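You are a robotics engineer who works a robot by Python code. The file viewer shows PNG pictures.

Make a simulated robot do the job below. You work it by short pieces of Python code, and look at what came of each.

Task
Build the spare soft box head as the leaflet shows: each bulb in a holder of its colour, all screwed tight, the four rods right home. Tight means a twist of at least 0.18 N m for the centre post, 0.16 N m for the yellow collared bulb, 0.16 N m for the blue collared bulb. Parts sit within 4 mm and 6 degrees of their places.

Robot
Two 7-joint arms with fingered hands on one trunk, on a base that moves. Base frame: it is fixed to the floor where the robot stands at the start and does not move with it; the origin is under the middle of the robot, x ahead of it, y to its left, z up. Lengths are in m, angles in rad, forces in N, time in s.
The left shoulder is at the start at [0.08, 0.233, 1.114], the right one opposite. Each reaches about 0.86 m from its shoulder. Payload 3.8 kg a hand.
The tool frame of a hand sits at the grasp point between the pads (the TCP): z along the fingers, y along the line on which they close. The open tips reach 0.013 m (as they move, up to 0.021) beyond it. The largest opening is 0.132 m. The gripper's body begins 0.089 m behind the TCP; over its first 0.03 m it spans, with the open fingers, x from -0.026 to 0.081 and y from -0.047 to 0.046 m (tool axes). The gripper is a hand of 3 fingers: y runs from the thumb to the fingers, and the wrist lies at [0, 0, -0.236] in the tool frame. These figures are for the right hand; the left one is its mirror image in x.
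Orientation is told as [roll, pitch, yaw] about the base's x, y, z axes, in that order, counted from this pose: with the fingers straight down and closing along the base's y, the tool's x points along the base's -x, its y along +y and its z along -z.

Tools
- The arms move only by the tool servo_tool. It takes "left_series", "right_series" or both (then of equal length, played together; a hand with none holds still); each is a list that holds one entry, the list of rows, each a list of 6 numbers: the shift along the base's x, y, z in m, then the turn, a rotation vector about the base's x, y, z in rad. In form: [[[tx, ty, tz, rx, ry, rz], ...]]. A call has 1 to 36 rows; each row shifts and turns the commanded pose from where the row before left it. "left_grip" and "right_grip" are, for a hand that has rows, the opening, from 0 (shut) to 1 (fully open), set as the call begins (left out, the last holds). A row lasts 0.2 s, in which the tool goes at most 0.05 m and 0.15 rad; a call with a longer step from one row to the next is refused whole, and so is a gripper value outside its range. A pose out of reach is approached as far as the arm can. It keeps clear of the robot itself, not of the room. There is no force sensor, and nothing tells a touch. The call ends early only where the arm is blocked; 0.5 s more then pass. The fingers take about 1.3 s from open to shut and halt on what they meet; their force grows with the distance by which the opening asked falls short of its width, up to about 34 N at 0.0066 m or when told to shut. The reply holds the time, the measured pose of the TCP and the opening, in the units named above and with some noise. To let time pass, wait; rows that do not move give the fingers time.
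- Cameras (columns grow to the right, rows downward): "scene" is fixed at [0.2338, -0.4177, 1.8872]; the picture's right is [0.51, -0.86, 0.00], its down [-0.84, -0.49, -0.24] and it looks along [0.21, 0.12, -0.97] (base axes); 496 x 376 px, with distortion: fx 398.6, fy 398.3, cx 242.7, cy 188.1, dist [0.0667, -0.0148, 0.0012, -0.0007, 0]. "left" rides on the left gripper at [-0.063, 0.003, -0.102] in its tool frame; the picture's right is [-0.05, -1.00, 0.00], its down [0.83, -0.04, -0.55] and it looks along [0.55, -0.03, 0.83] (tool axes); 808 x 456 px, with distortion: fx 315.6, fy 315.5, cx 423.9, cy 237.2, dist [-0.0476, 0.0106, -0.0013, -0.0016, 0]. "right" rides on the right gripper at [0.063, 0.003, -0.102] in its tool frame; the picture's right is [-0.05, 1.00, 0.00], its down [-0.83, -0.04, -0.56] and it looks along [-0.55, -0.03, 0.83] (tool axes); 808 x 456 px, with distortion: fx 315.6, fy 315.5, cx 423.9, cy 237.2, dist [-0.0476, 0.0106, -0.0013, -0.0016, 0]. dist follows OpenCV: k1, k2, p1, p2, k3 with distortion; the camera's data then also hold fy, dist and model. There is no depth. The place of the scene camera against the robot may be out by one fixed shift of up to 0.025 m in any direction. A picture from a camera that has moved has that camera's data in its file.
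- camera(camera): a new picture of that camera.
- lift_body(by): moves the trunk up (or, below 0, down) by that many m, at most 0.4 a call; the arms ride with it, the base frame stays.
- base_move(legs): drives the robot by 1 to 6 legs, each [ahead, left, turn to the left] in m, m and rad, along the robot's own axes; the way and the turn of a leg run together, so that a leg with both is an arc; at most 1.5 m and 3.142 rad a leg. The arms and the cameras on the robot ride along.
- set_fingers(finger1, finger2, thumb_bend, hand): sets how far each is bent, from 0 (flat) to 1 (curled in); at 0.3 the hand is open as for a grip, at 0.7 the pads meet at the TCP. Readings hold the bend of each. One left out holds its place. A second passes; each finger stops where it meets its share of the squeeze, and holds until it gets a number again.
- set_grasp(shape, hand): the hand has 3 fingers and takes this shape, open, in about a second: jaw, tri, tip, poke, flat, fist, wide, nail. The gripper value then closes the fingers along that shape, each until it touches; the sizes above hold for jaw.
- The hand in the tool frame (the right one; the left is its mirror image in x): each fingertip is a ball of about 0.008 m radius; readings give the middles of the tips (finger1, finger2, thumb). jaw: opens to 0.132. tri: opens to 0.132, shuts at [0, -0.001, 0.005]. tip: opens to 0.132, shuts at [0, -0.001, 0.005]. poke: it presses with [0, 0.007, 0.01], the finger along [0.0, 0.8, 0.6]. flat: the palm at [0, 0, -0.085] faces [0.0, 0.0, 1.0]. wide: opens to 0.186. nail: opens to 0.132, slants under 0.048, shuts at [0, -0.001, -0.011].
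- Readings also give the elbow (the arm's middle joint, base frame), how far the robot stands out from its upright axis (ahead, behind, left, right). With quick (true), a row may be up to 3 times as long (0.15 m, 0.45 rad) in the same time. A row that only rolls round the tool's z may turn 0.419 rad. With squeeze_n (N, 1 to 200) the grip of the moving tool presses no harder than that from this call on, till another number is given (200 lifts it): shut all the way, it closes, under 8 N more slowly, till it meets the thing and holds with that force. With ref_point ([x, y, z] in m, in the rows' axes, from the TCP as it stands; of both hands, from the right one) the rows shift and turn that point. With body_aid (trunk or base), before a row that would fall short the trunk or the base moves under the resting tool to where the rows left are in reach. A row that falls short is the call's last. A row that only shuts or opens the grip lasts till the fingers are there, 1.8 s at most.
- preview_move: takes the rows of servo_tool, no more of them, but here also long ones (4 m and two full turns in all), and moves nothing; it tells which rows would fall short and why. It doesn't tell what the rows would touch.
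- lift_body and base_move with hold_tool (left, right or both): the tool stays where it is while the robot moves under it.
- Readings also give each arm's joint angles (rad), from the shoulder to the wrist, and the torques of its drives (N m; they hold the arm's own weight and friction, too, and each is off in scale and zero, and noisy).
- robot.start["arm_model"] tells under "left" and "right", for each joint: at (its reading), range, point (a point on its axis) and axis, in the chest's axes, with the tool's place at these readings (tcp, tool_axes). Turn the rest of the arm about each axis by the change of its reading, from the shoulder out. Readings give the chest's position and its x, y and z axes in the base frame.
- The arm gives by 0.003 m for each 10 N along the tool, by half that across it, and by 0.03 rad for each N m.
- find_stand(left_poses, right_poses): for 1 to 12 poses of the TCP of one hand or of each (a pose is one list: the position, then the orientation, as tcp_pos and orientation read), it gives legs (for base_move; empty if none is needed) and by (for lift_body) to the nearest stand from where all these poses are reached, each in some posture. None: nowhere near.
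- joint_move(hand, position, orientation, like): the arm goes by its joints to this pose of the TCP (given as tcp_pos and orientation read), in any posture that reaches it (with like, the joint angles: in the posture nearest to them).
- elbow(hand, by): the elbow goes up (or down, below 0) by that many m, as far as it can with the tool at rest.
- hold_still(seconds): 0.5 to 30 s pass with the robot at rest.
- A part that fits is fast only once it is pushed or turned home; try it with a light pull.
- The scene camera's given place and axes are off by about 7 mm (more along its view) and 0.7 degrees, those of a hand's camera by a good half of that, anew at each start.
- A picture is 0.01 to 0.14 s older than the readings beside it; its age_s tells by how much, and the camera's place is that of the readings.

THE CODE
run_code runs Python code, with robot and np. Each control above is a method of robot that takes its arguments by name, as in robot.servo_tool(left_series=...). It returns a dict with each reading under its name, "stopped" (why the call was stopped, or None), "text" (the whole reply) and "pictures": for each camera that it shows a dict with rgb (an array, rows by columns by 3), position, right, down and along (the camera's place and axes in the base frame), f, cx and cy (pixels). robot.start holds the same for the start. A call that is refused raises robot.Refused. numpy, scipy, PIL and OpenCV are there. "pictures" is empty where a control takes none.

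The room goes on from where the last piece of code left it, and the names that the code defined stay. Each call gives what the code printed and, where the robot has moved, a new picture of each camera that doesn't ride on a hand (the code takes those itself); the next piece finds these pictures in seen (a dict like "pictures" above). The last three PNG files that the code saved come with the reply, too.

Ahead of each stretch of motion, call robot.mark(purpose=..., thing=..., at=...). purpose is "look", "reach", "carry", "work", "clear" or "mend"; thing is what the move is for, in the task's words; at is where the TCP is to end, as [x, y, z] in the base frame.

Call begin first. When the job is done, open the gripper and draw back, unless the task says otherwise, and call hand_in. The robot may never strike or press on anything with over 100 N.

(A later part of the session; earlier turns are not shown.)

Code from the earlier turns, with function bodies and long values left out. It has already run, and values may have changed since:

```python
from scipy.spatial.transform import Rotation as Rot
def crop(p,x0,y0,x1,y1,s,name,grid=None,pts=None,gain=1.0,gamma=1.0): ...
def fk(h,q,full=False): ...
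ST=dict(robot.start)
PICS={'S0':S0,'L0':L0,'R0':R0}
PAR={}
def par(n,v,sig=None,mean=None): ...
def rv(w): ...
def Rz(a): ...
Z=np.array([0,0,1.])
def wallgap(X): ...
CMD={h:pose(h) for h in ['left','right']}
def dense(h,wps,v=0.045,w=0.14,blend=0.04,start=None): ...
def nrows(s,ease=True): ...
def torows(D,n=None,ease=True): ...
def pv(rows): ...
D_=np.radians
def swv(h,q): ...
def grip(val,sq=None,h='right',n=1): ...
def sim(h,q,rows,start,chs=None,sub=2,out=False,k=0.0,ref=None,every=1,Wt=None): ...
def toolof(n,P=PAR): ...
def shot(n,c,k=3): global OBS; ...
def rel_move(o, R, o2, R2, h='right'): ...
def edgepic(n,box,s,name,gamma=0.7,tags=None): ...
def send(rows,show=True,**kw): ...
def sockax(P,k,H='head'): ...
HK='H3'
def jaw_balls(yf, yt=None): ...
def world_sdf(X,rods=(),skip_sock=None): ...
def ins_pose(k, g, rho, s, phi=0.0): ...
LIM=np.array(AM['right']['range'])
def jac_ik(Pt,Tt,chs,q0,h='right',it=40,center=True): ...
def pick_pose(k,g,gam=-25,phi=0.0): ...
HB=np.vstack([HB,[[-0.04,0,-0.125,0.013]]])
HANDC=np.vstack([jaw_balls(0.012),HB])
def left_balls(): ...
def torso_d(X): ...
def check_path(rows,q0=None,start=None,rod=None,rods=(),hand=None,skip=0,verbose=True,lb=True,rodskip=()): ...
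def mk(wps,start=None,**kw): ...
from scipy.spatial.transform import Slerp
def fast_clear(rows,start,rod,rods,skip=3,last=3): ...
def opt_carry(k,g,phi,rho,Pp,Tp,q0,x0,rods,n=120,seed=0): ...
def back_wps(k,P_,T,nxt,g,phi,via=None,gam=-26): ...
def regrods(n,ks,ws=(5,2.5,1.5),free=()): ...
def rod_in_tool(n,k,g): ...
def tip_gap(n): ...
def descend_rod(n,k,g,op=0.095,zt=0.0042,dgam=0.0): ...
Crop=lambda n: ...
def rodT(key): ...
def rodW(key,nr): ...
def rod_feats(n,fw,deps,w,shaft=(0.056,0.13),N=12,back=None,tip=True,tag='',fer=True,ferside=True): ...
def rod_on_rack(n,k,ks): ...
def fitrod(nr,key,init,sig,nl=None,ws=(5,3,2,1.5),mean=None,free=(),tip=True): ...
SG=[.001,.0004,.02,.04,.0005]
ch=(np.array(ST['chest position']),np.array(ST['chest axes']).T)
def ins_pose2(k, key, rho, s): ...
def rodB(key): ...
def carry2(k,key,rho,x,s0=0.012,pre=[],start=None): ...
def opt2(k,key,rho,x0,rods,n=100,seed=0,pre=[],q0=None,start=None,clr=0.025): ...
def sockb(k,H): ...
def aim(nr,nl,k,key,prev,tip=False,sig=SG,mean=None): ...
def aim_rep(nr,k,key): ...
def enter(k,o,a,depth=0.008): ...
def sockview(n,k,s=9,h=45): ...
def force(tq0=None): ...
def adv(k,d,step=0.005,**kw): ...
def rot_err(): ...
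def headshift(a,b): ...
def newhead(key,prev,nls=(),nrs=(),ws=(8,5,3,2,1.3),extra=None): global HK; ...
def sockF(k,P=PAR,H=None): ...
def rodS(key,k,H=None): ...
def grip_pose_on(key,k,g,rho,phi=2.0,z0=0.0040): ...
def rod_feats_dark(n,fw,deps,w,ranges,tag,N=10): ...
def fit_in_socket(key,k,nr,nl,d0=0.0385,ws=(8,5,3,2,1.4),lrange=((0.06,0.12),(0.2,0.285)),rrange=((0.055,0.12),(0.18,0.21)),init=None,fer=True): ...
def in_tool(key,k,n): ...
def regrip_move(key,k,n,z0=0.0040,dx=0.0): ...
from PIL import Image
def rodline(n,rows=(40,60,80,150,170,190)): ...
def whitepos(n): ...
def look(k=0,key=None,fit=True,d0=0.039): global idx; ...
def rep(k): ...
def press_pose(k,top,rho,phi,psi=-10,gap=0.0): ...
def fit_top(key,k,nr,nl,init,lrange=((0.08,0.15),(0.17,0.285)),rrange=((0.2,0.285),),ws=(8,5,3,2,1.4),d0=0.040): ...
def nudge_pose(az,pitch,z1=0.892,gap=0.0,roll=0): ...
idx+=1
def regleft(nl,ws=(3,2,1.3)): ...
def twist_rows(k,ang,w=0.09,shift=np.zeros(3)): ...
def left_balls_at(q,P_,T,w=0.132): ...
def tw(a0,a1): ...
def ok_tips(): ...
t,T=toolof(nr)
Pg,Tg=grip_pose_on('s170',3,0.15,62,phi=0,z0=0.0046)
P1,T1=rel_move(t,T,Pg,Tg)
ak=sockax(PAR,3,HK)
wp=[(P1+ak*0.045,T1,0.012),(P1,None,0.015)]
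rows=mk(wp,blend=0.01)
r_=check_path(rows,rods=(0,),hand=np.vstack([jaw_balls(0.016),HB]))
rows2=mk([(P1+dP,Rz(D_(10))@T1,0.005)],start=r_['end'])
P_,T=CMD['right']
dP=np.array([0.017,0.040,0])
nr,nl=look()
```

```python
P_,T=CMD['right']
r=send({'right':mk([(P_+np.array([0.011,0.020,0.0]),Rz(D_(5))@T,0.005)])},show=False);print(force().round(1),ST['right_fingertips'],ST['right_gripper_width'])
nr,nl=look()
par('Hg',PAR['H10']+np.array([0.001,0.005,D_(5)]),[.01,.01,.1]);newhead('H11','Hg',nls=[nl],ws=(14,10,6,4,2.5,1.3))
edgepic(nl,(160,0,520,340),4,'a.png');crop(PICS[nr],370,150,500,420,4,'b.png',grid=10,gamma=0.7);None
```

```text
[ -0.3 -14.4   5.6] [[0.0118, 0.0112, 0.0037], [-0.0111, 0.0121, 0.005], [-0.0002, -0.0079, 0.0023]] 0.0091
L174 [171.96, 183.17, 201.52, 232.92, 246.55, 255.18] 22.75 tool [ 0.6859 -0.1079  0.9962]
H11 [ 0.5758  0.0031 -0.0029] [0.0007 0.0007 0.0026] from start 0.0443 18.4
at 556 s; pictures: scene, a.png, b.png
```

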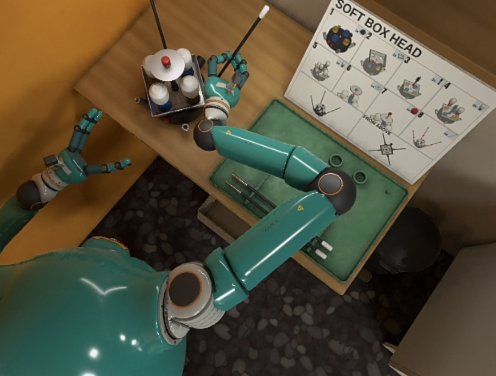

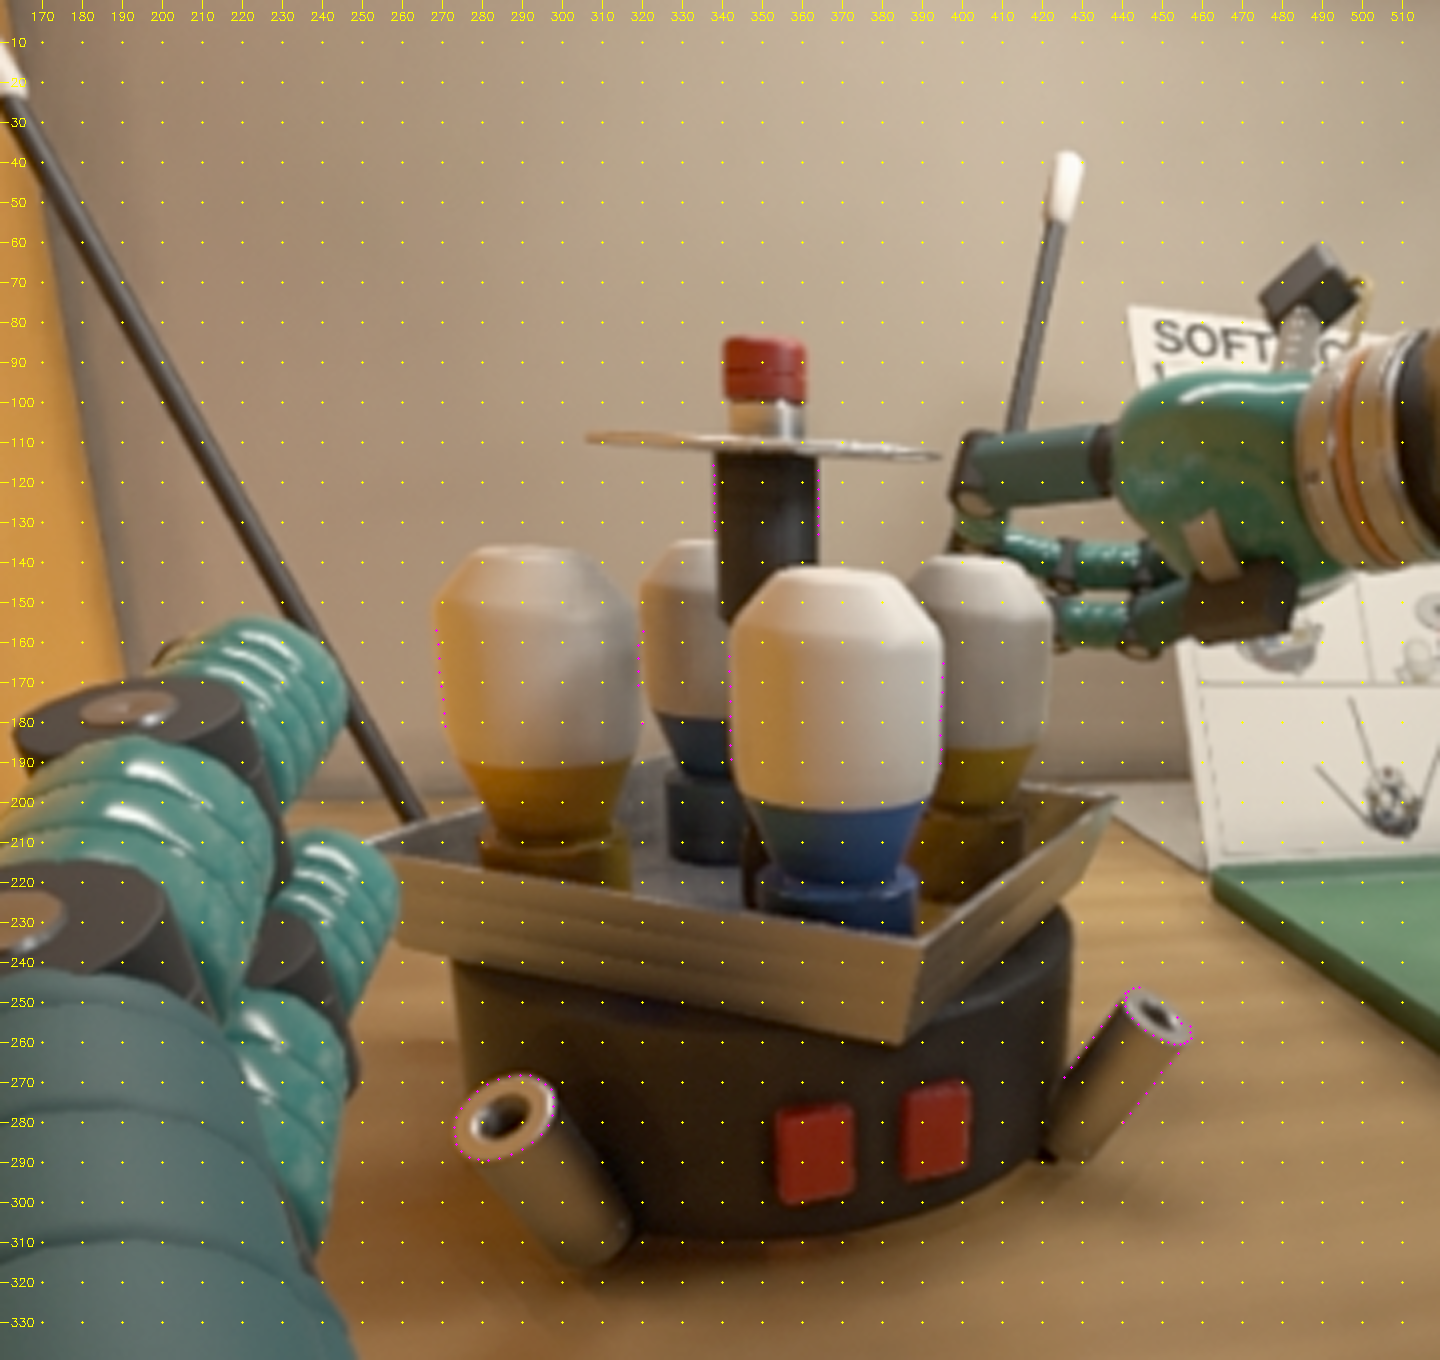

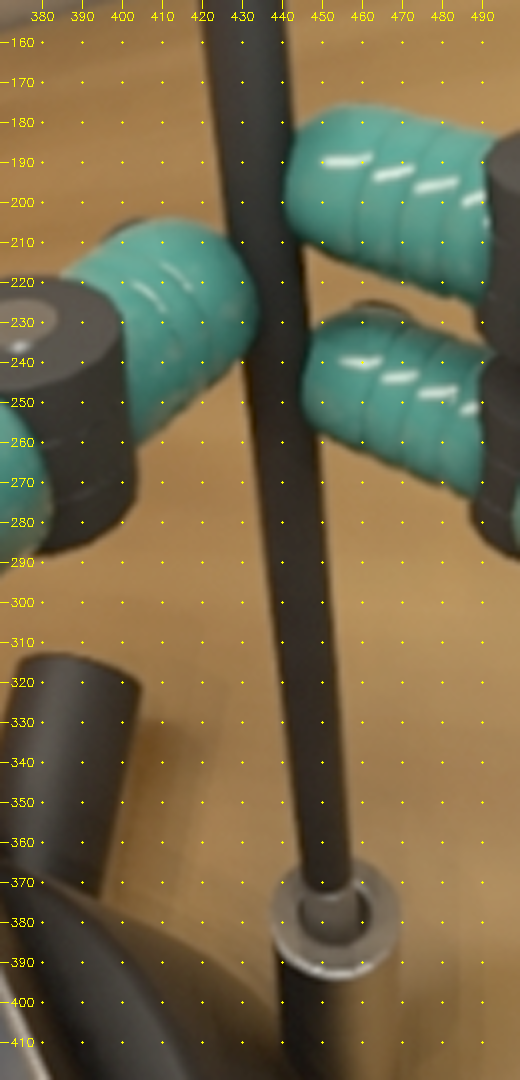

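```python
par('f3',[0.039,0.0,0,0.028,0],[.01,.0005,.0005,.04,.04]);o,a=rodS('f3',3)(PAR);P_,T=CMD['right']
tgt=o+a*0.147-T@np.array([0,0.001,0.0038])+(PICS['R172']['cmd'][0]-toolof('R172')[0]);print(((tgt-P_)*1000).round(1))
r=send({'right':mk([(tgt,None,0.005)])},show=False);rep(3)
nr,nl=look();newhead('H12','H11',nls=[nl],ws=(4,2.5,1.3))
Image.fromarray(sockview(nr,3)).save('a.png')
```

```text
[  6.7 -13.5  -1.8]
t 557.4 F axial 2.4 F tool yz [0.1 0.1] lag mm 0.3 lat [-0.6  0.4] rot [-2.  5. -1.] w 0.0085 [[0.012, 0.0089, 0.0048], [-0.0122, 0.0097, 0.0042], [0.0002, -0.0088, 0.0031]]
L175 [173.49, 181.87, 192.97, 233.72, 247.15, 256.18] 23.35 tool [ 0.6877 -0.1135  0.9927]
H12 [ 0.5757  0.0029 -0.0041] [0.0007 0.0007 0.0027] from start 0.0445 18.5
at 557 s; pictures: scene, a.png
```

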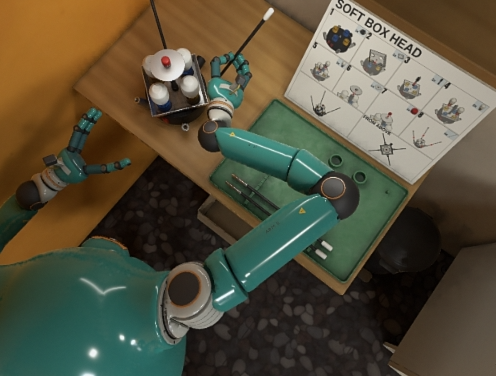

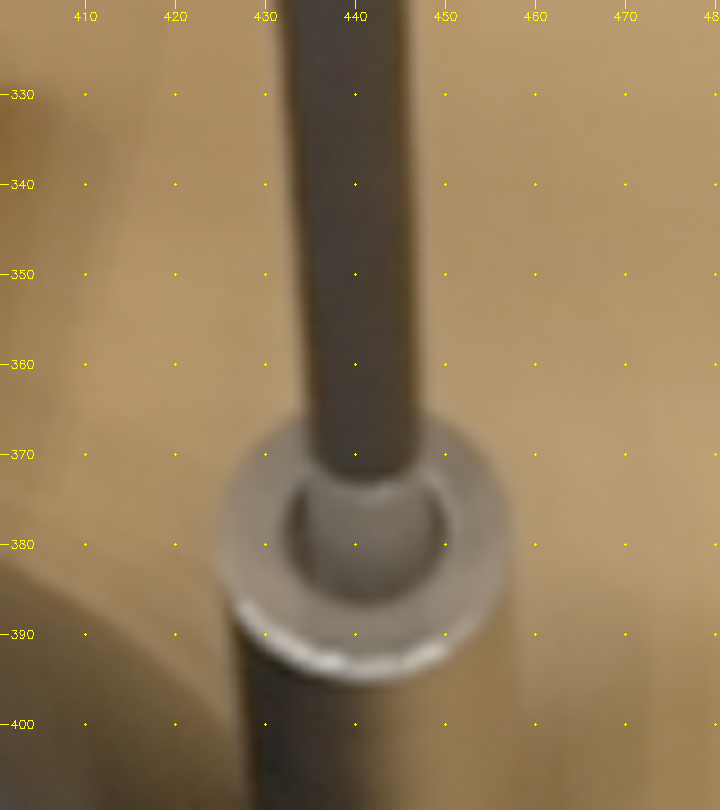

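```python
import time
# left hand's parking pose
PL,TL=CMD['left'];PL1,TL1=np.array((0.25,0.10,0.82)),Rz(D_(12))@TL
d_=dense('left',[(PL1,TL1)]);rowsL=np.array(torows(d_,nrows(d_[2])));tr=sim('left',np.array(ST['left_joint angles']),rowsL,CMD['left'],k=0)
print(tr[-1][0].round(2),tr[-1][1].round(3),min(wallgap(t[1]) for t in tr).round(3));LB=left_balls_at(tr[-1][0],PL1,TL1)
HO=np.vstack([jaw_balls(0.023),HB])
def gen_opt(build,x0,sg,q0,start,rods,rod=None,hand=None,n=300,seed=0,clr=0.025,qf=None,skip=3,last=3,smax=0.3):
    rng=np.random.default_rng(seed);hand=HANDC if hand is None else hand;B0=np.vstack([HB,hand[:90:4]]+([rod[::2]] if rod is not None else []))
    def cost(x):
        d_=dense('right',build(x),blend=0.05,start=start);rows=np.array(torows(d_,nrows(d_[2])))
        tr=sim('right',q0,rows,start,k=0,sub=1);Q=np.array([q0]+[t[0] for t in tr]);P_,T=start;P_=P_.copy();XS=[];RS=[];AS=[]
        for i,r in enumerate(rows):
            P_=P_+r[:3];T=rv(r[3:])@T
            if skip<=i<len(rows)-last:
                XS.append(P_+B0[:,:3]@T.T);RS.append(B0[:,3]);wr=P_-T[:,2]*0.236;AS.append(np.array([wr+t*(tr[i][1]-wr) for t in (0,.3,.6,1)]))
        X=np.vstack(XS);R_=np.concatenate(RS);D=world_sdf(X,rods);D['left']=(np.linalg.norm(X[:,None]-LB[None,::3,:3],axis=2)-LB[None,::3,3]).min(1)-0.02;D['torso']=torso_d(X)-0.02
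        c=[(v_-R_).min() for v_ in D.values()]+[(v_-0.055).min() for v_ in world_sdf(np.vstack(AS),rods).values()]
        mg=np.minimum(Q[1:]-LIM[:,0],LIM[:,1]-Q[1:]).min(0);mg[3]=min(Q[:,3].min()-0.4,LIM[3,1]-Q[:,3].max()+0.12);mg[5]+=0.15
        J=d_[2][-1]*0.03+np.linalg.norm(rows[:,:3],axis=1).sum()+sum(max(0,clr-v_)*60 for v_ in c)+np.maximum(0,0.3-mg).sum()*3+max(t[2] for t in tr)*100+max(0,np.abs(np.diff(Q,axis=0)).max()-smax)*3
        return J+(qf(Q) if qf else 0)
    x=np.array(x0,float);c=cost(x)
    for i in range(n):
        y=x+sg*rng.normal(size=len(x))*(rng.random(len(x))<0.4)*(1-0.8*i/n);cy=cost(y)
        if cy<c: x,c=y,cy
    return x,c
P_,T=CMD['right'];g=0.165;Pp,Tp=pick_pose('B',g,-26,2.0);ak=sockax(PAR,3,HK);T120=ins_pose(3,0.15,120,0)[1];S_=Slerp([0,1],Rot.from_matrix([T120,Tp]))
def buildB(x): return [(P_-T[:,2]*0.03+ak*0.008,None,0.02),(x[0:3],rv(x[3:6])@ins_pose(3,0.15,110,0)[1]),(x[6:9],rv(x[9:12])@S_(0.5).as_matrix()),(Pp-Tp[:,2]*0.10,Tp),(Pp-Tp[:,2]*0.035,None,0.025)]
t0=time.time();q0=np.array(ST['right_joint angles'])
x,c=gen_opt(buildB,[0.66,-0.2,1.04,0,0,0,0.6,-0.33,1.03,0,0,0],np.array([.025]*3+[.15]*3+[.025]*3+[.15]*3),q0,CMD['right'],(0,3),hand=HO,n=250,qf=lambda Q:5*(Q[-1,5]<0))
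print(x.round(3),c,time.time()-t0);xB=x
rowsB=mk(buildB(x),blend=0.05);rB=check_path(rowsB,rods=(0,3),hand=HO,skip=2);print(rB['Q'][::3].round(2))
```

```text
[ 0.03  0.84 -0.6   2.12 -2.55 -0.52 -1.78] [-0.238  0.244  0.869] 0.122
[ 0.684 -0.25   1.105  0.044 -0.009 -0.585  0.677 -0.328  0.982  0.23
 -0.006  0.367] 1.460496546353239 42.85929584503174
 n 31 qend [ 0.6   2.13 -0.55  1.91 -0.78  1.4   0.71] margin [1.22 0.33 1.08 0.18 2.04 0.38 0.57] minJ4 1.74 step [0.11 0.15 0.12 0.08 0.27 0.17 0.29] err 0.0
    {'h-table': (2, 30), 'h-rod3': (29, 2)}
[[ 1.72  1.41 -1.47  2.16  0.12 -1.22 -2.42]
 [ 1.69  1.63 -1.45  2.32 -0.03 -1.16 -2.34]
 [ 1.52  1.94 -1.48  2.27 -0.68 -0.91 -1.79]
 [ 1.56  2.11 -1.45  2.23 -0.47 -0.44 -1.6 ]
 [ 1.55  2.15 -1.43  2.05 -0.32  0.05 -1.44]
 [ 1.44  2.11 -1.35  1.82 -0.28  0.51 -1.22]
 [ 1.15  2.2  -1.01  1.9  -0.69  0.64 -0.46]
 [ 0.97  2.24 -0.77  1.91 -0.82  0.93  0.02]
 [ 0.82  2.21 -0.59  1.85 -0.82  1.25  0.35]
 [ 0.67  2.13 -0.45  1.77 -0.79  1.54  0.63]
 [ 0.61  2.13 -0.53  1.88 -0.77  1.44  0.7 ]]
at 557 s; pictures: none, as the robot has not moved
```

```python
def fkw(q):
    p,T=fk('right',q)[:2];return ch[0]+ch[1]@p,ch[1]@T
Pa=P_-T[:,2]*0.03+ak*0.008;qa=sim('right',q0,mk([(Pa,None,0.02)]),CMD['right'],k=0)[-1][0]
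qb=jac_ik(Pp-Tp[:,2]*0.10,Tp,ch,[1.3,2.0,-1.1,1.8,-0.95,1.6,0.78],center=False)[0];print(qb.round(2))
for f in (0.25,0.5,0.75):
    p,Tm=fkw(qa+(qb-qa)*f);print(f,p.round(3),Tm[:,2].round(2),Tm[:,0].round(2))
Ts=[fkw(qa+(qb-qa)*f)[1] for f in (0.33,0.66)]
def buildB2(x): return [(Pa,None,0.02),(x[0:3],rv(x[3:6])@Ts[0]),(x[6:9],rv(x[9:12])@Ts[1]),(Pp-Tp[:,2]*0.10,Tp),(Pp-Tp[:,2]*0.035,None,0.025)]
def wig(Q): return 5*(Q[-1,5]<0)+0.06*np.abs(np.diff(Q,axis=0)).sum()
x,c=gen_opt(buildB2,[0.62,-0.22,1.03,0,0,0,0.57,-0.33,1.01,0,0,0],np.array([.02]*3+[.12]*3+[.02]*3+[.12]*3),q0,CMD['right'],(0,3),hand=HO,n=300,qf=wig)
print(x.round(3),c);xB2=x
rowsB=mk(buildB2(x),blend=0.05);rB=check_path(rowsB,rods=(0,3),hand=HO,skip=2);print(rB['Q'][::3].round(2))
```

```text
[ 1.36  2.01 -1.03  1.79 -0.89  1.73  0.81]
0.25 [ 0.646 -0.068  1.044] [ 0.62  0.77 -0.15] [ 0.77 -0.57  0.3 ]
0.5 [ 0.587 -0.088  1.023] [ 0.19  0.93 -0.33] [ 0.91 -0.3  -0.3 ]
0.75 [ 0.531 -0.212  0.962] [-0.16  0.67 -0.72] [ 0.51 -0.57 -0.65]
[ 0.64  -0.242  1.055 -0.081  0.013  0.087  0.571 -0.335  0.947 -0.14
  0.031 -0.134] 2.0614437791216673
 n 29 qend [ 0.3   2.29 -0.41  1.89 -0.62  1.28  0.56] margin [1.22 0.25 1.08 0.21 2.25 0.55 0.57] minJ4 1.73 step [0.13 0.13 0.11 0.08 0.18 0.24 0.3 ] err 0.0
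    {'h-table': (2, 28), 'h-rod3': (26, 2)}
[[ 1.72  1.41 -1.47  2.16  0.12 -1.22 -2.42]
 [ 1.73  1.61 -1.43  2.3   0.2  -1.08 -2.37]
 [ 1.69  1.94 -1.42  2.24  0.33 -0.39 -2.21]
 [ 1.64  2.07 -1.49  2.04  0.46  0.27 -2.1 ]
 [ 1.35  2.15 -1.26  1.96  0.11  0.51 -1.44]
 [ 1.12  2.17 -1.12  1.88 -0.09  0.73 -0.98]
 [ 0.95  2.2  -0.97  1.84 -0.26  0.93 -0.54]
 [ 0.75  2.27 -0.73  1.84 -0.46  1.08 -0.05]
 [ 0.52  2.3  -0.49  1.79 -0.55  1.31  0.32]
 [ 0.33  2.31 -0.38  1.81 -0.58  1.39  0.53]]
at 557 s; pictures: none, as the robot has not moved
```

```python
par('tmp',[0,0.0035,-0.01,D_(2),g],SG);rodT_=rodB('tmp')
cands={}
rows1=mk(buildB(xB),blend=0.05);cands['a']=sim('right',q0,rows1,CMD['right'],k=0)[-1];cands['b']=sim('right',q0,rowsB,CMD['right'],k=0)[-1]
S2=Slerp([0,1],Rot.from_matrix([Tp,T120]))
def buildB3(): return [(Pa,None,0.02),(np.array([0.66,-0.2,1.03]),T120),(np.array([0.66,-0.29,1.06]),S2(0.75).as_matrix()),(np.array([0.53,-0.38,0.99]),S2(0.15).as_matrix()),(Pp-Tp[:,2]*0.08,Tp),(Pp-Tp[:,2]*0.035,None,0.025)]
rows3=mk(buildB3(),blend=0.05);r3=check_path(rows3,rods=(0,3),hand=HO,skip=2);cands['c']=sim('right',q0,rows3,CMD['right'],k=0)[-1]
for k_,v_ in cands.items(): print(k_,v_[0].round(2),v_[1].round(3),round(swv('right',v_[0])))
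stP=(Pp,Tp);a1=sockax(PAR,1,HK)
def buildNL(x,rho,key='tmp',st=stP):
    Pi,Ti=ins_pose2(1,key,rho,0.012);S_=Slerp([0,1],Rot.from_matrix([st[1],Ti]))
    return [(st[0]+Z*0.025,None,0.012),(st[0]+Z*0.08,None,0.03),(x[0:3],rv(x[3:6])@S_(0.4).as_matrix()),(x[6:9],rv(x[9:12])@S_(0.85).as_matrix()),(Pi+a1*0.022,Ti,0.03),(Pi,None,0.011)]
for k_,v_ in cands.items():
    qP=sim('right',v_[0],mk([(Pp,None)],start=(Pp-Tp[:,2]*0.035,Tp)),(Pp-Tp[:,2]*0.035,Tp),k=0)[-1][0]
    for rho in (-35,-45):
        rows=mk(buildNL(np.array([0.42,-0.25,1.08,0,0,0,0.39,0.02,1.12,0,0,0]),rho)+[ins_pose2(1,'tmp',rho,-0.04)],start=stP,blend=0.05);print(k_,rho);check_path(rows,q0=qP,start=stP,rod=rodT_,rods=(0,3),skip=5)
```

```text
n 34 qend [ 0.33  2.27 -0.41  1.89 -0.64  1.3   0.58] margin [1.22 0.   1.09 0.22 0.91 0.6  0.58] minJ4 1.78 step [0.19 0.11 0.19 0.14 0.42 0.24 0.51] err 0.0006
    {'h-table': (2, 33), 'h-rod3': (25, 2), 'arm-table': (47, 8)}
a [ 0.6   2.13 -0.55  1.91 -0.78  1.4   0.71] [ 0.328 -0.581  1.243] 124
b [ 0.3   2.29 -0.41  1.89 -0.62  1.28  0.56] [ 0.332 -0.545  1.281] 137
c [ 0.33  2.27 -0.41  1.89 -0.64  1.3   0.58] [ 0.331 -0.551  1.276] 135
a -35
 n 28 qend [-0.93  2.56  1.3   1.89  0.02  0.1   3.  ] margin [0.22 0.   1.27 0.5  2.04 0.39 0.  ] minJ4 1.78 step [0.21 0.05 0.23 0.04 0.31 0.16 0.31] err 0.0464
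    {'rod-sock': (-15, 27), 'rod-body': (2, 27), 'rod-bulb': (4, 19), 'rod-table': (6, 27), 'rod-refl': (19, 21), 'h-bulb': (24, 27), 'h-disc': (34, 27), 'rod-disc': (44, 17)}
a -45
 n 28 qend [-0.93  2.56  1.28  1.98  2.86  0.13  0.16] margin [0.22 0.   1.15 0.35 0.   0.41 0.56] minJ4 1.8 step [0.43 0.23 0.51 0.07 1.57 0.26 1.7 ] err 0.1203
    {'rod-sock': (-15, 27), 'rod-body': (2, 27), 'rod-bulb': (2, 19), 'rod-table': (6, 27), 'rod-refl': (20, 21), 'h-bulb': (36, 27), 'rod-disc': (40, 17), 'h-disc': (46, 27), 'rod-torso': (49, 14)}
b -35
 n 28 qend [-0.93  2.56  1.3   1.89  0.02  0.1   3.  ] margin [0.22 0.   1.27 0.5  2.2  0.44 0.  ] minJ4 1.77 step [0.21 0.06 0.23 0.04 0.31 0.16 0.31] err 0.0464
    {'rod-sock': (-15, 27), 'rod-body': (2, 27), 'rod-bulb': (4, 19), 'rod-table': (6, 27), 'rod-refl': (19, 21), 'h-bulb': (24, 27), 'h-disc': (34, 27), 'rod-disc': (44, 17)}
b -45
 n 28 qend [-0.93  2.56  1.28  1.98  2.86  0.13  0.16] margin [0.22 0.   1.15 0.35 0.   0.46 0.56] minJ4 1.79 step [0.43 0.23 0.51 0.07 1.57 0.26 1.7 ] err 0.1203
    {'rod-sock': (-15, 27), 'rod-body': (2, 27), 'rod-bulb': (2, 19), 'rod-table': (6, 27), 'rod-refl': (20, 21), 'h-bulb': (36, 27), 'rod-disc': (40, 17), 'h-disc': (46, 27), 'rod-torso': (49, 14)}
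c -35
 n 28 qend [-0.93  2.56  1.3   1.89  0.02  0.1   3.  ] margin [0.22 0.   1.27 0.5  2.17 0.44 0.  ] minJ4 1.77 step [0.21 0.06 0.23 0.04 0.31 0.16 0.31] err 0.0464
    {'rod-sock': (-15, 27), 'rod-body': (2, 27), 'rod-bulb': (4, 19), 'rod-table': (6, 27), 'rod-refl': (19, 21), 'h-bulb': (24, 27), 'h-disc': (34, 27), 'rod-disc': (44, 17)}
c -45
 n 28 qend [-0.93  2.56  1.28  1.98  2.86  0.13  0.16] margin [0.22 0.   1.15 0.35 0.   0.46 0.56] minJ4 1.79 step [0.43 0.23 0.51 0.07 1.57 0.26 1.7 ] err 0.1203
    {'rod-sock': (-15, 27), 'rod-body': (2, 27), 'rod-bulb': (2, 19), 'rod-table': (6, 27), 'rod-refl': (20, 21), 'h-bulb': (36, 27), 'rod-disc': (40, 17), 'h-disc': (46, 27), 'rod-torso': (49, 14)}
at 557 s; pictures: none, as the robot has not moved
```

```python
TFL=ins_pose(0,0.15,35,0)[1]
def buildNL(x,rho,key='tmp',st=stP):
    Pi,Ti=ins_pose2(1,key,rho,0.012);S_=Slerp([0,1],Rot.from_matrix([st[1],TFL]))
    return [(st[0]+Z*0.025,None,0.012),(st[0]+Z*0.08,None,0.03),(x[0:3],rv(x[3:6])@S_(0.5).as_matrix()),(x[6:9],rv(x[9:12])@Slerp([0,1],Rot.from_matrix([TFL,Ti]))(0.5).as_matrix()),(Pi+a1*0.022,Ti,0.03),(Pi,None,0.011)]
print(Rot.from_matrix(TFL@Tp.T).as_rotvec())
qc=jac_ik(Pp,Tp,ch,[1.45,1.99,-1.35,1.91,-0.98,1.44,0.78],center=False)[0]
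starts={'std':qc}
for k_,v_ in cands.items(): starts[k_]=sim('right',v_[0],mk([(Pp,None)],start=(Pp-Tp[:,2]*0.035,Tp)),(Pp-Tp[:,2]*0.035,Tp),k=0)[-1][0]
for k_,qP in starts.items():
    for rho in (-32,-42):
        rows=mk(buildNL(np.array([0.48,-0.25,1.08,0,0,0,0.43,0.02,1.13,0,0,0]),rho)+[ins_pose2(1,'tmp',rho,-0.04)],start=stP,blend=0.05);print(k_,rho,qP.round(2));check_path(rows,q0=qP,start=stP,rod=rodT_,rods=(0,3),skip=5)
```

```text
[-0.61001373  1.8733379  -2.4412193 ]
std -32 [ 1.44  2.02 -1.36  2.01 -0.97  1.42  0.83]
 n 33 qend [ 2.37  1.09 -2.02  1.9   0.45  0.13  2.66] margin [0.   0.48 0.   0.3  1.89 0.17 0.  ] minJ4 1.59 step [1.19 0.12 1.27 0.1  0.18 0.28 0.17] err 0.0292
    {'rod-sock': (-15, 32), 'rod-body': (2, 32), 'rod-table': (6, 32), 'rod-refl': (20, 26), 'h-bulb': (21, 32), 'h-disc': (31, 32), 'rod-bulb': (40, 26)}
std -42 [ 1.44  2.02 -1.36  2.01 -0.97  1.42  0.83]
 n 33 qend [ 2.24  1.14 -1.85  2.05  0.2  -0.2   2.85] margin [0.   0.48 0.   0.23 1.89 0.17 0.  ] minJ4 1.59 step [1.27 0.11 1.34 0.11 0.24 0.34 0.17] err 0.0393
    {'rod-sock': (-15, 32), 'rod-body': (2, 32), 'rod-table': (6, 32), 'rod-refl': (20, 26), 'h-bulb': (33, 32), 'rod-bulb': (40, 26), 'h-disc': (42, 32)}
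a -32 [ 0.57  2.11 -0.59  1.98 -0.82  1.3   0.73]
 n 33 qend [-0.93  2.56  1.3   1.86  0.02  0.18  3.  ] margin [0.22 0.   1.27 0.41 1.94 0.26 0.  ] minJ4 1.47 step [0.3  0.1  0.28 0.09 0.23 0.2  0.19] err 0.0485
    {'rod-sock': (-15, 32), 'rod-body': (2, 32), 'rod-table': (6, 32), 'rod-refl': (20, 26), 'h-bulb': (21, 32), 'h-disc': (31, 32), 'rod-bulb': (40, 26)}
a -42 [ 0.57  2.11 -0.59  1.98 -0.82  1.3   0.73]
 n 33 qend [-0.93  2.56  1.3   1.95  2.86  0.05  0.16] margin [0.22 0.   1.12 0.33 0.   0.26 0.45] minJ4 1.47 step [1.14 0.11 1.4  0.1  1.57 0.71 2.07] err 0.2874
    {'rod-sock': (-15, 32), 'rod-body': (2, 32), 'rod-table': (6, 32), 'rod-refl': (20, 26), 'h-bulb': (33, 32), 'rod-bulb': (40, 26), 'h-disc': (42, 32)}
b -32 [ 0.26  2.25 -0.4   1.96 -0.67  1.19  0.59]
 n 33 qend [-0.93  2.56  1.3   1.86  0.02  0.18  3.  ] margin [0.22 0.   1.27 0.41 1.94 0.23 0.  ] minJ4 1.47 step [0.2  0.05 0.22 0.09 0.23 0.2  0.15] err 0.0485
    {'rod-sock': (-15, 32), 'rod-body': (2, 32), 'rod-table': (6, 32), 'rod-refl': (20, 26), 'h-bulb': (21, 32), 'h-disc': (31, 32), 'rod-bulb': (40, 26)}
b -42 [ 0.26  2.25 -0.4   1.96 -0.67  1.19  0.59]
 n 33 qend [-0.93  2.56  1.3   1.95  2.86  0.05  0.16] margin [0.22 0.   1.12 0.33 0.   0.23 0.45] minJ4 1.47 step [1.14 0.05 1.4  0.1  1.57 0.71 2.07] err 0.2874
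    {'rod-sock': (-15, 32), 'rod-body': (2, 32), 'rod-table': (6, 32), 'rod-refl': (20, 26), 'h-bulb': (33, 32), 'rod-bulb': (40, 26), 'h-disc': (42, 32)}
c -32 [ 0.29  2.23 -0.42  1.96 -0.69  1.2   0.62]
 n 33 qend [-0.93  2.56  1.3   1.86  0.02  0.18  3.  ] margin [0.22 0.   1.27 0.41 1.94 0.24 0.  ] minJ4 1.47 step [0.2  0.06 0.22 0.09 0.23 0.2  0.14] err 0.0485
    {'rod-sock': (-15, 32), 'rod-body': (2, 32), 'rod-table': (6, 32), 'rod-refl': (20, 26), 'h-bulb': (21, 32), 'h-disc': (31, 32), 'rod-bulb': (40, 26)}
c -42 [ 0.29  2.23 -0.42  1.96 -0.69  1.2   0.62]
 n 33 qend [-0.93  2.56  1.3   1.95  2.86  0.05  0.16] margin [0.22 0.   1.12 0.33 0.   0.24 0.45] minJ4 1.47 step [1.14 0.06 1.4  0.1  1.57 0.71 2.07] err 0.2874
    {'rod-sock': (-15, 32), 'rod-body': (2, 32), 'rod-table': (6, 32), 'rod-refl': (20, 26), 'h-bulb': (33, 32), 'rod-bulb': (40, 26), 'h-disc': (42, 32)}
at 557 s; pictures: none, as the robot has not moved
```

```python
def longrot(T0,T1,sense=+1):
    w=Rot.from_matrix(T1@T0.T).as_rotvec();th=np.linalg.norm(w)
    return w if w[2]*sense>0 else -w/th*(2*np.pi-th)
def buildNL(x,rho,key='tmp',st=stP):
    Pi,Ti=ins_pose2(1,key,rho,0.012);w=longrot(st[1],Ti)
    return [(st[0]+Z*0.025,None,0.012),(st[0]+Z*0.08,None,0.03),(x[0:3],rv(x[3:6])@rv(w*0.45)@st[1]),(x[6:9],rv(x[9:12])@rv(w*0.88)@st[1]),(Pi+a1*0.022,Ti,0.03),(Pi,None,0.011)]
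print(longrot(Tp,ins_pose2(1,'tmp',-35,0.012)[1]))
for k_,qP in starts.items():
    for rho in (-32,-42):
        rows=mk(buildNL(np.array([0.48,-0.25,1.08,0,0,0,0.43,0.02,1.13,0,0,0]),rho)+[ins_pose2(1,'tmp',rho,-0.04)],start=stP,blend=0.05);print(k_,rho,qP.round(2));r_=check_path(rows,q0=qP,start=stP,rod=rodT_,rods=(0,3),skip=5)
        if k_=='std': print(r_['Q'][::4].round(2))
```

```text
[ 0.38552359 -2.03674619  3.24474106]
std -32 [ 1.44  2.02 -1.36  2.01 -0.97  1.42  0.83]
 n 37 qend [ 1.62  1.06 -1.01  1.9  -1.52  0.59 -1.97] margin [1.06 0.48 1.21 0.07 1.2  0.35 1.03] minJ4 1.89 step [0.07 0.09 0.05 0.1  0.05 0.08 0.19] err 0.0
    {'rod-sock': (-15, 36), 'rod-body': (2, 36), 'rod-table': (6, 36), 'rod-refl': (19, 30), 'h-bulb': (21, 36), 'h-disc': (31, 36), 'rod-bulb': (40, 30)}
[[ 1.44  2.02 -1.36  2.01 -0.97  1.42  0.83]
 [ 1.53  2.08 -1.25  1.99 -0.89  1.6   0.87]
 [ 1.67  2.04 -1.07  2.13 -1.    1.66  0.74]
 [ 1.79  1.98 -0.94  2.25 -1.12  1.63  0.5 ]
 [ 1.87  1.95 -0.87  2.33 -1.22  1.5   0.16]
 [ 1.91  1.86 -0.83  2.42 -1.36  1.29 -0.12]
 [ 1.88  1.7  -0.82  2.44 -1.55  1.06 -0.42]
 [ 1.84  1.47 -0.86  2.31 -1.64  0.85 -0.92]
 [ 1.79  1.14 -0.96  2.04 -1.64  0.71 -1.5 ]
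 [ 1.67  1.05 -1.    1.9  -1.54  0.61 -1.91]]
std -42 [ 1.44  2.02 -1.36  2.01 -0.97  1.42  0.83]
 n 37 qend [ 1.49  1.01 -0.88  2.04 -2.05  0.66 -1.55] margin [1.05 0.48 1.21 0.01 0.8  0.3  1.45] minJ4 2.0 step [0.13 0.12 0.16 0.09 0.08 0.08 0.15] err 0.0
    {'rod-sock': (-15, 35), 'rod-body': (2, 36), 'rod-table': (6, 36), 'rod-refl': (18, 30), 'h-bulb': (33, 36), 'rod-bulb': (39, 30), 'h-disc': (42, 36)}
[[ 1.44  2.02 -1.36  2.01 -0.97  1.42  0.83]
 [ 1.53  2.08 -1.25  2.   -0.9   1.6   0.87]
 [ 1.67  2.02 -1.06  2.14 -1.02  1.69  0.79]
 [ 1.8   1.92 -0.92  2.27 -1.17  1.71  0.6 ]
 [ 1.88  1.87 -0.82  2.37 -1.31  1.63  0.32]
 [ 1.92  1.74 -0.77  2.48 -1.49  1.48  0.09]
 [ 1.68  1.45 -0.5   2.51 -1.77  1.45 -0.22]
 [ 1.65  1.27 -0.58  2.41 -1.95  1.19 -0.71]
 [ 1.64  1.03 -0.77  2.16 -2.06  0.92 -1.22]
 [ 1.53  0.99 -0.87  2.04 -2.05  0.71 -1.52]]
a -32 [ 0.57  2.11 -0.59  1.98 -0.82  1.3   0.73]
 n 37 qend [ 1.6  -0.4   1.07  1.59 -2.86  2.    3.  ] margin [0.   0.   1.02 0.   0.   0.   0.  ] minJ4 1.55 step [2.97 1.51 1.08 0.96 1.22 2.26 3.31] err 0.8618
    {'rod-sock': (-15, 36), 'rod-body': (2, 36), 'rod-table': (6, 36), 'arm-disc': (6, 36), 'arm-bulb': (14, 36), 'rod-refl': (19, 30), 'h-bulb': (21, 36), 'h-disc': (31, 36), 'rod-bulb': (40, 30)}
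a -42 [ 0.57  2.11 -0.59  1.98 -0.82  1.3   0.73]
 n 37 qend [ 2.2   1.15 -1.8   2.05 -2.81  0.21 -0.44] margin [0.33 0.   0.71 0.08 0.   0.57 0.31] minJ4 1.92 step [2.95 1.44 2.96 0.14 2.47 0.76 3.  ] err 0.3364
    {'rod-sock': (-15, 35), 'rod-body': (2, 36), 'rod-table': (6, 36), 'rod-refl': (18, 30), 'h-bulb': (33, 36), 'rod-bulb': (39, 30), 'h-disc': (42, 36)}
b -32 [ 0.26  2.25 -0.4   1.96 -0.67  1.19  0.59]
 n 37 qend [ 1.6  -0.4   1.07  1.59 -2.86  2.    3.  ] margin [0.   0.   1.03 0.   0.   0.   0.  ] minJ4 1.55 step [3.01 1.51 1.08 0.96 1.3  2.24 3.26] err 0.8614
    {'rod-sock': (-15, 36), 'rod-body': (2, 36), 'rod-table': (6, 36), 'arm-disc': (6, 36), 'arm-bulb': (14, 36), 'rod-refl': (19, 30), 'h-bulb': (21, 36), 'h-disc': (31, 36), 'rod-bulb': (40, 30)}
b -42 [ 0.26  2.25 -0.4   1.96 -0.67  1.19  0.59]
 n 37 qend [ 2.2   1.15 -1.8   2.05 -2.81  0.21 -0.44] margin [0.33 0.   0.71 0.08 0.   0.68 0.31] minJ4 1.92 step [2.95 1.44 2.96 0.14 2.47 0.76 3.  ] err 0.3364
    {'rod-sock': (-15, 35), 'rod-body': (2, 36), 'rod-table': (6, 36), 'rod-refl': (18, 30), 'h-bulb': (33, 36), 'rod-bulb': (39, 30), 'h-disc': (42, 36)}
c -32 [ 0.29  2.23 -0.42  1.96 -0.69  1.2   0.62]
 n 37 qend [ 1.6  -0.4   1.07  1.59 -2.86  2.    3.  ] margin [0.   0.   1.03 0.   0.   0.   0.  ] minJ4 1.55 step [3.   1.51 1.08 0.96 1.29 2.24 3.27] err 0.8614
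    {'rod-sock': (-15, 36), 'rod-body': (2, 36), 'rod-table': (6, 36), 'arm-disc': (6, 36), 'arm-bulb': (14, 36), 'rod-refl': (19, 30), 'h-bulb': (21, 36), 'h-disc': (31, 36), 'rod-bulb': (40, 30)}
c -42 [ 0.29  2.23 -0.42  1.96 -0.69  1.2   0.62]
 n 37 qend [ 2.2   1.15 -1.8   2.05 -2.81  0.21 -0.44] margin [0.33 0.   0.71 0.08 0.   0.66 0.31] minJ4 1.92 step [2.95 1.44 2.96 0.14 2.47 0.76 3.  ] err 0.3364
    {'rod-sock': (-15, 35), 'rod-body': (2, 36), 'rod-table': (6, 36), 'rod-refl': (18, 30), 'h-bulb': (33, 36), 'rod-bulb': (39, 30), 'h-disc': (42, 36)}
at 557 s; pictures: none, as the robot has not moved
```

```python
def wig2(Q): return 5*(Q[-1,5]<0)+0.04*np.abs(np.diff(Q,axis=0)).sum()+1.5*max(0,1.45-Q[-1,0])
res=[]
for b_,x0,seed in [(buildB,xB,1),(buildB2,np.array([0.62,-0.2,1.02,0,0,0,0.55,-0.3,1.0,0,0,0]),2)]:
    x,c=gen_opt(b_,x0,np.array([.03]*3+[.2]*3+[.03]*3+[.2]*3),q0,CMD['right'],(0,3),hand=HO,n=300,qf=wig2,seed=seed)
    print(x.round(3),c);rows=mk(b_(x),blend=0.05);r_=check_path(rows,rods=(0,3),hand=HO,skip=2);print(r_['Q'][::3].round(2));res.append((c,rows,x,b_))
```

```text
[ 0.699 -0.24   1.056  0.368  0.259 -0.585  0.68  -0.323  0.979  0.442
  0.322  0.231] 1.919415542334138
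 n 31 qend [ 1.53  2.03 -1.35  1.94 -0.95  1.53  0.83] margin [1.22 0.48 0.96 0.22 1.91 0.28 0.58] minJ4 1.65 step [0.13 0.09 0.1  0.1  0.19 0.21 0.25] err 0.0
    {'h-table': (2, 30), 'h-rod3': (20, 2)}
[[ 1.72  1.41 -1.47  2.16  0.12 -1.22 -2.42]
 [ 1.66  1.57 -1.45  2.3  -0.03 -1.19 -2.26]
 [ 1.43  1.73 -1.43  2.23 -0.6  -1.13 -1.62]
 [ 1.43  1.94 -1.42  2.23 -0.54 -0.78 -1.3 ]
 [ 1.49  2.08 -1.41  2.1  -0.46 -0.19 -1.05]
 [ 1.74  2.07 -1.61  1.84 -0.38  0.41 -0.92]
 [ 1.72  2.03 -1.54  1.69 -0.51  0.8  -0.58]
 [ 1.67  2.08 -1.37  1.78 -0.84  1.06  0.02]
 [ 1.65  2.06 -1.27  1.81 -0.95  1.38  0.43]
 [ 1.62  2.01 -1.25  1.8  -0.93  1.66  0.74]
 [ 1.54  2.02 -1.33  1.92 -0.94  1.57  0.83]]
[ 0.633 -0.164  1.033 -0.299 -0.449 -0.114  0.564 -0.319  0.983 -0.
 -0.326  0.292] 1.8083162380561462
 n 31 qend [ 1.51  2.03 -1.33  1.94 -0.94  1.53  0.83] margin [1.12 0.42 0.91 0.19 1.92 0.28 0.57] minJ4 1.73 step [0.2  0.11 0.18 0.09 0.26 0.21 0.3 ] err 0.0
    {'h-table': (2, 30), 'h-rod3': (30, 2)}
[[ 1.72  1.41 -1.47  2.16  0.12 -1.22 -2.42]
 [ 1.71  1.59 -1.44  2.31  0.12 -1.1  -2.35]
 [ 1.54  1.87 -1.38  2.29 -0.34 -0.51 -1.76]
 [ 1.74  2.07 -1.56  2.2  -0.58  0.06 -1.25]
 [ 1.85  2.13 -1.64  1.99 -0.4   0.64 -1.22]
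 [ 1.81  2.08 -1.65  1.73 -0.33  1.12 -1.12]
 [ 1.75  2.14 -1.5   1.83 -0.58  1.15 -0.57]
 [ 1.69  2.14 -1.37  1.88 -0.77  1.28 -0.07]
 [ 1.64  2.1  -1.27  1.87 -0.87  1.48  0.36]
 [ 1.6   2.01 -1.24  1.82 -0.91  1.67  0.73]
 [ 1.53  2.03 -1.31  1.92 -0.94  1.57  0.82]]
at 557 s; pictures: none, as the robot has not moved
```

```python
c,rows,x,b_=res[1]
rowsR=np.r_[np.zeros((1,6)),rows];d_=dense('left',[(PL1,TL1)]);rowsL=np.r_[np.array(torows(d_,16)),np.zeros((len(rowsR)-16,6))]
assert pv({'right':rowsR,'left':rowsL})
robot.mark(purpose='reach',thing='rod',at=Pp.round(4).tolist())
r=send({'right':rowsR,'left':rowsL},right_grip=0.22,squeeze_n=18);print(wallgap(np.array(ST['left_elbow'])))
LB=left_balls()
def look():
    global idx
    nr,nl='R%d'%idx,'L%d'%idx;idx+=1;shot(nr,'right');shot(nl,'left');return nr,nl
nr,nl=look();regrods(nr,'AB');edgepic(nr,(150,0,750,456),2,'a.png');Image.fromarray(PICS[nl]['rgb']).resize((1616,912),Image.BICUBIC).save('b.png')
```

```text
preview 32 rows: every row is in reach
t564.1 right n=32 [ 0.4532 -0.4095  0.9046] [0.452, -0.03, 1.428] err mm [ 0.5 -0.8 -0.7] mrad [-2. -2.  2.] w 0.0278 elb [0.3271, -0.6023, 1.2047] 
   q [1.395, 2.026, -1.225, 1.941, -0.934, 1.52, 0.819] tq [5.25, 7.56, 6.48, -0.99, 0.4, 0.21, -0.01] chest [0.0165, -0.1543, 1.0992]
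t564.1 left n=32 [0.2504 0.1015 0.8212] [-3.14, -1.331, 2.895] err mm [0.4 1.5 1.2] mrad [3. 3. 5.] w 0.132 elb [-0.2355, 0.25, 0.8708] 
   q [0.044, 0.853, -0.611, 2.126, -2.51, -0.532, -1.817] tq [0.22, 5.32, 1.88, 4.85, -0.36, -0.74, 0.02] chest [0.0165, -0.1543, 1.0992]
0.12476219500000002
pic [-0.6 -0.4 -0.4  0.2  0.1 -1.1] rr [0.00374542 0.00384587]
at 564 s; pictures: scene, a.png, b.png
```

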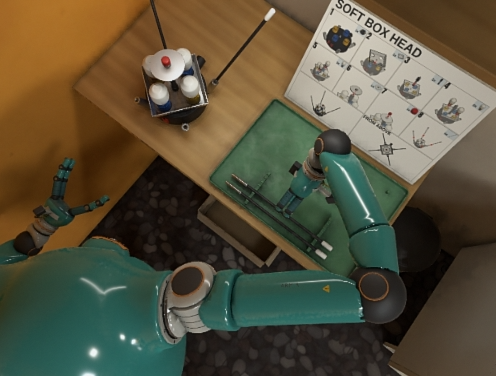

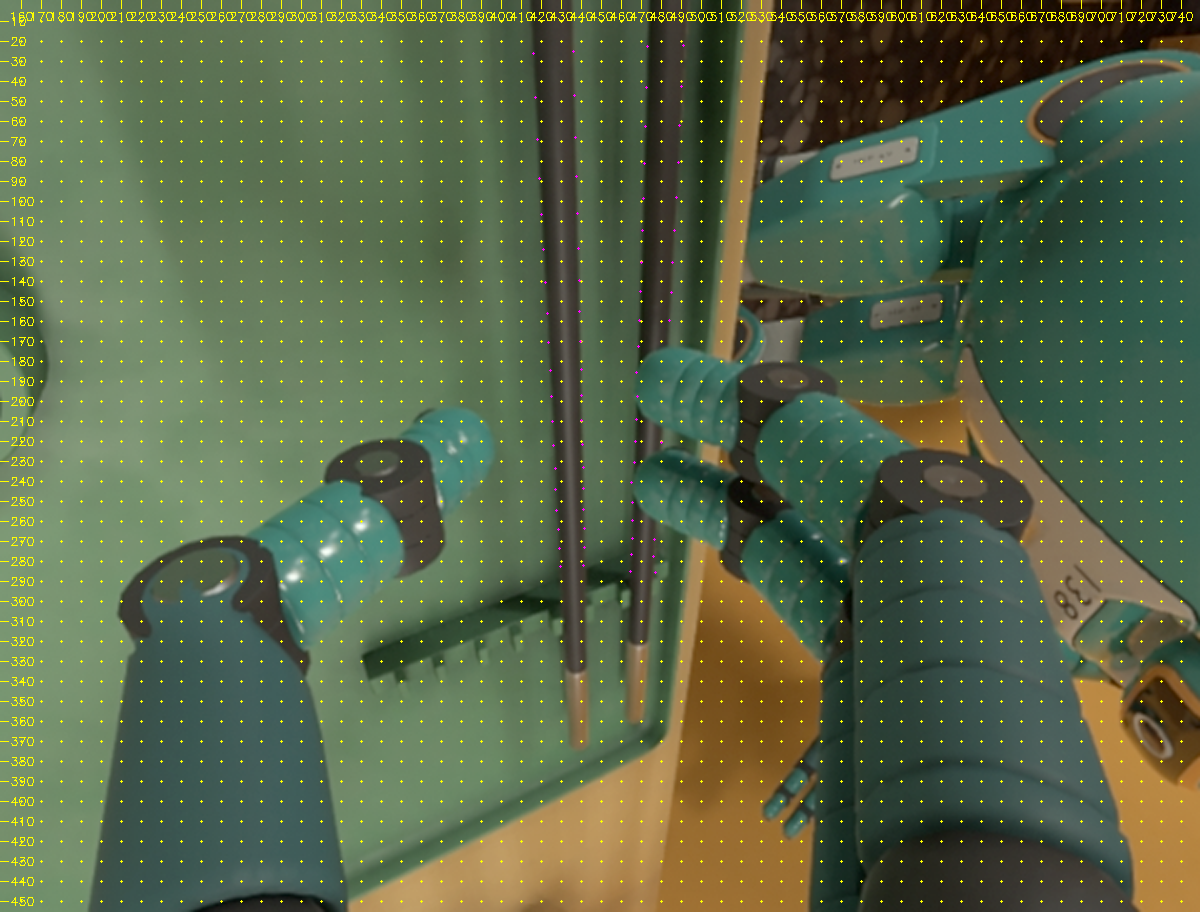

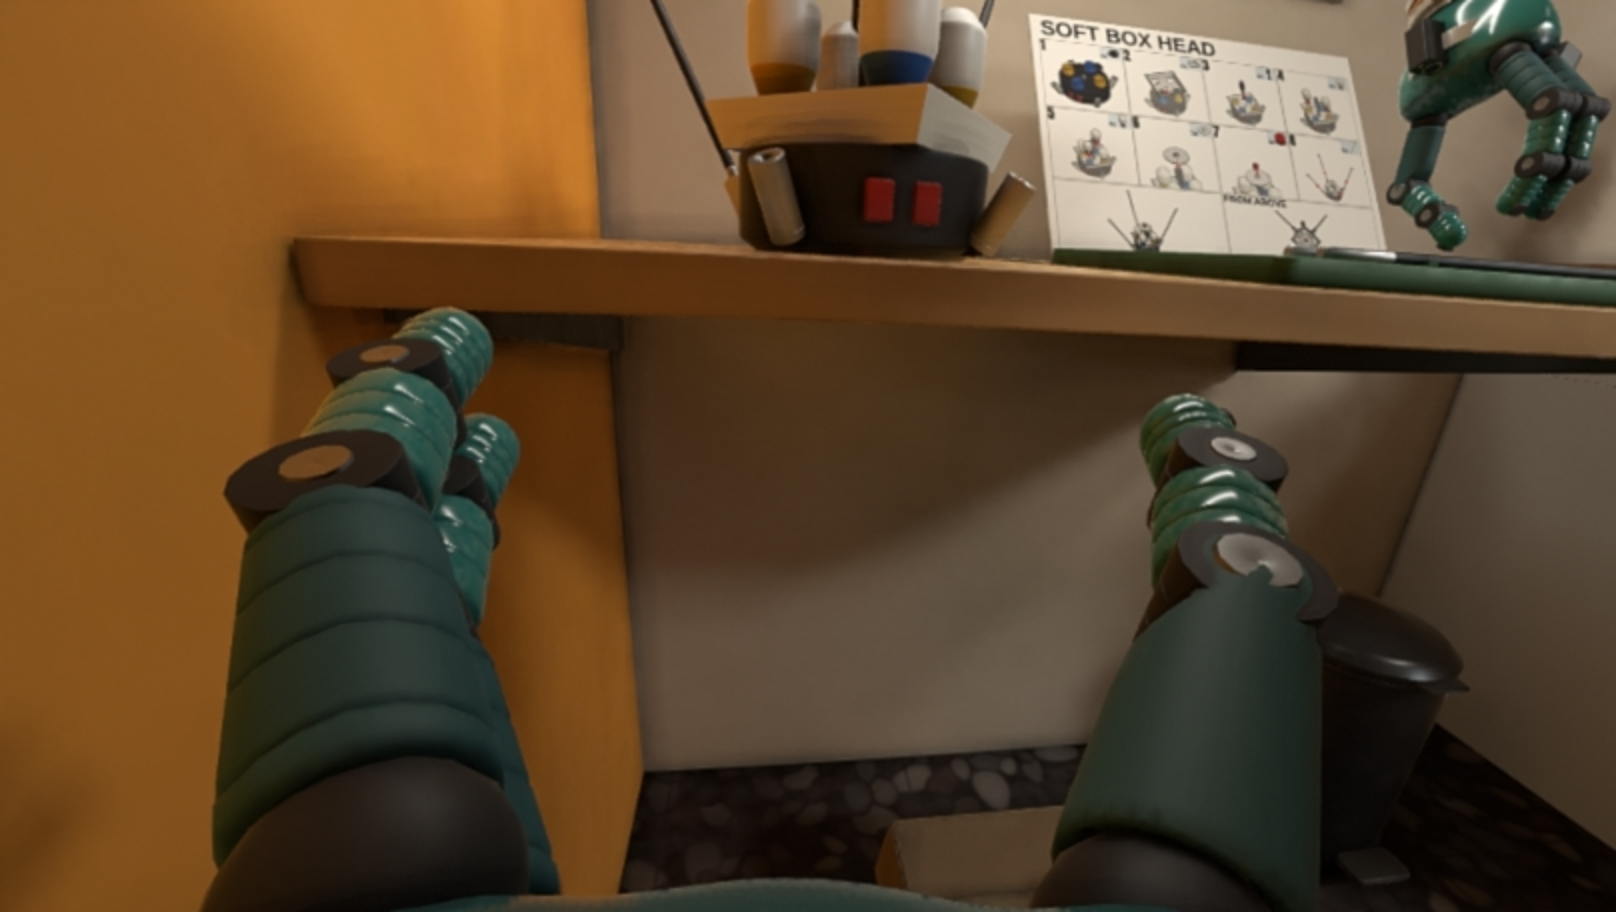

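```python
r=descend_rod(nr,'B',g,zt=0.0052,dgam=1)
nr='R%d'%idx;idx+=1;shot(nr,'right');v0=rod_on_rack(nr,'B','AB');print(v0.round(4),ST['right_fingertips'])
crop(PICS[nr],330,120,560,440,3,'a.png',grid=10,gamma=0.7);None
```

```text
move [-15.6   3.3 -30.6]
t566.0 right n=7 [ 0.4387 -0.4047  0.8751] [0.437, -0.029, 1.427] err mm [1.5 0.7 0.4] mrad [-3.  1.  0.] w 0.0127 elb [0.3278, -0.6064, 1.2066] 
   q [1.346, 2.032, -1.262, 2.018, -0.97, 1.403, 0.834] tq [4.97, 8.17, 6.28, -0.96, 0.42, 0.27, -0.02] chest [0.0165, -0.1542, 1.0992]
[ 0.0002  0.0063 -0.0008  0.0319  0.1636] [[0.011, 0.0135, 0.0044], [-0.0118, 0.015, 0.0051], [0.0002, -0.0156, 0.0039]]
at 566 s; pictures: scene, a.png
```

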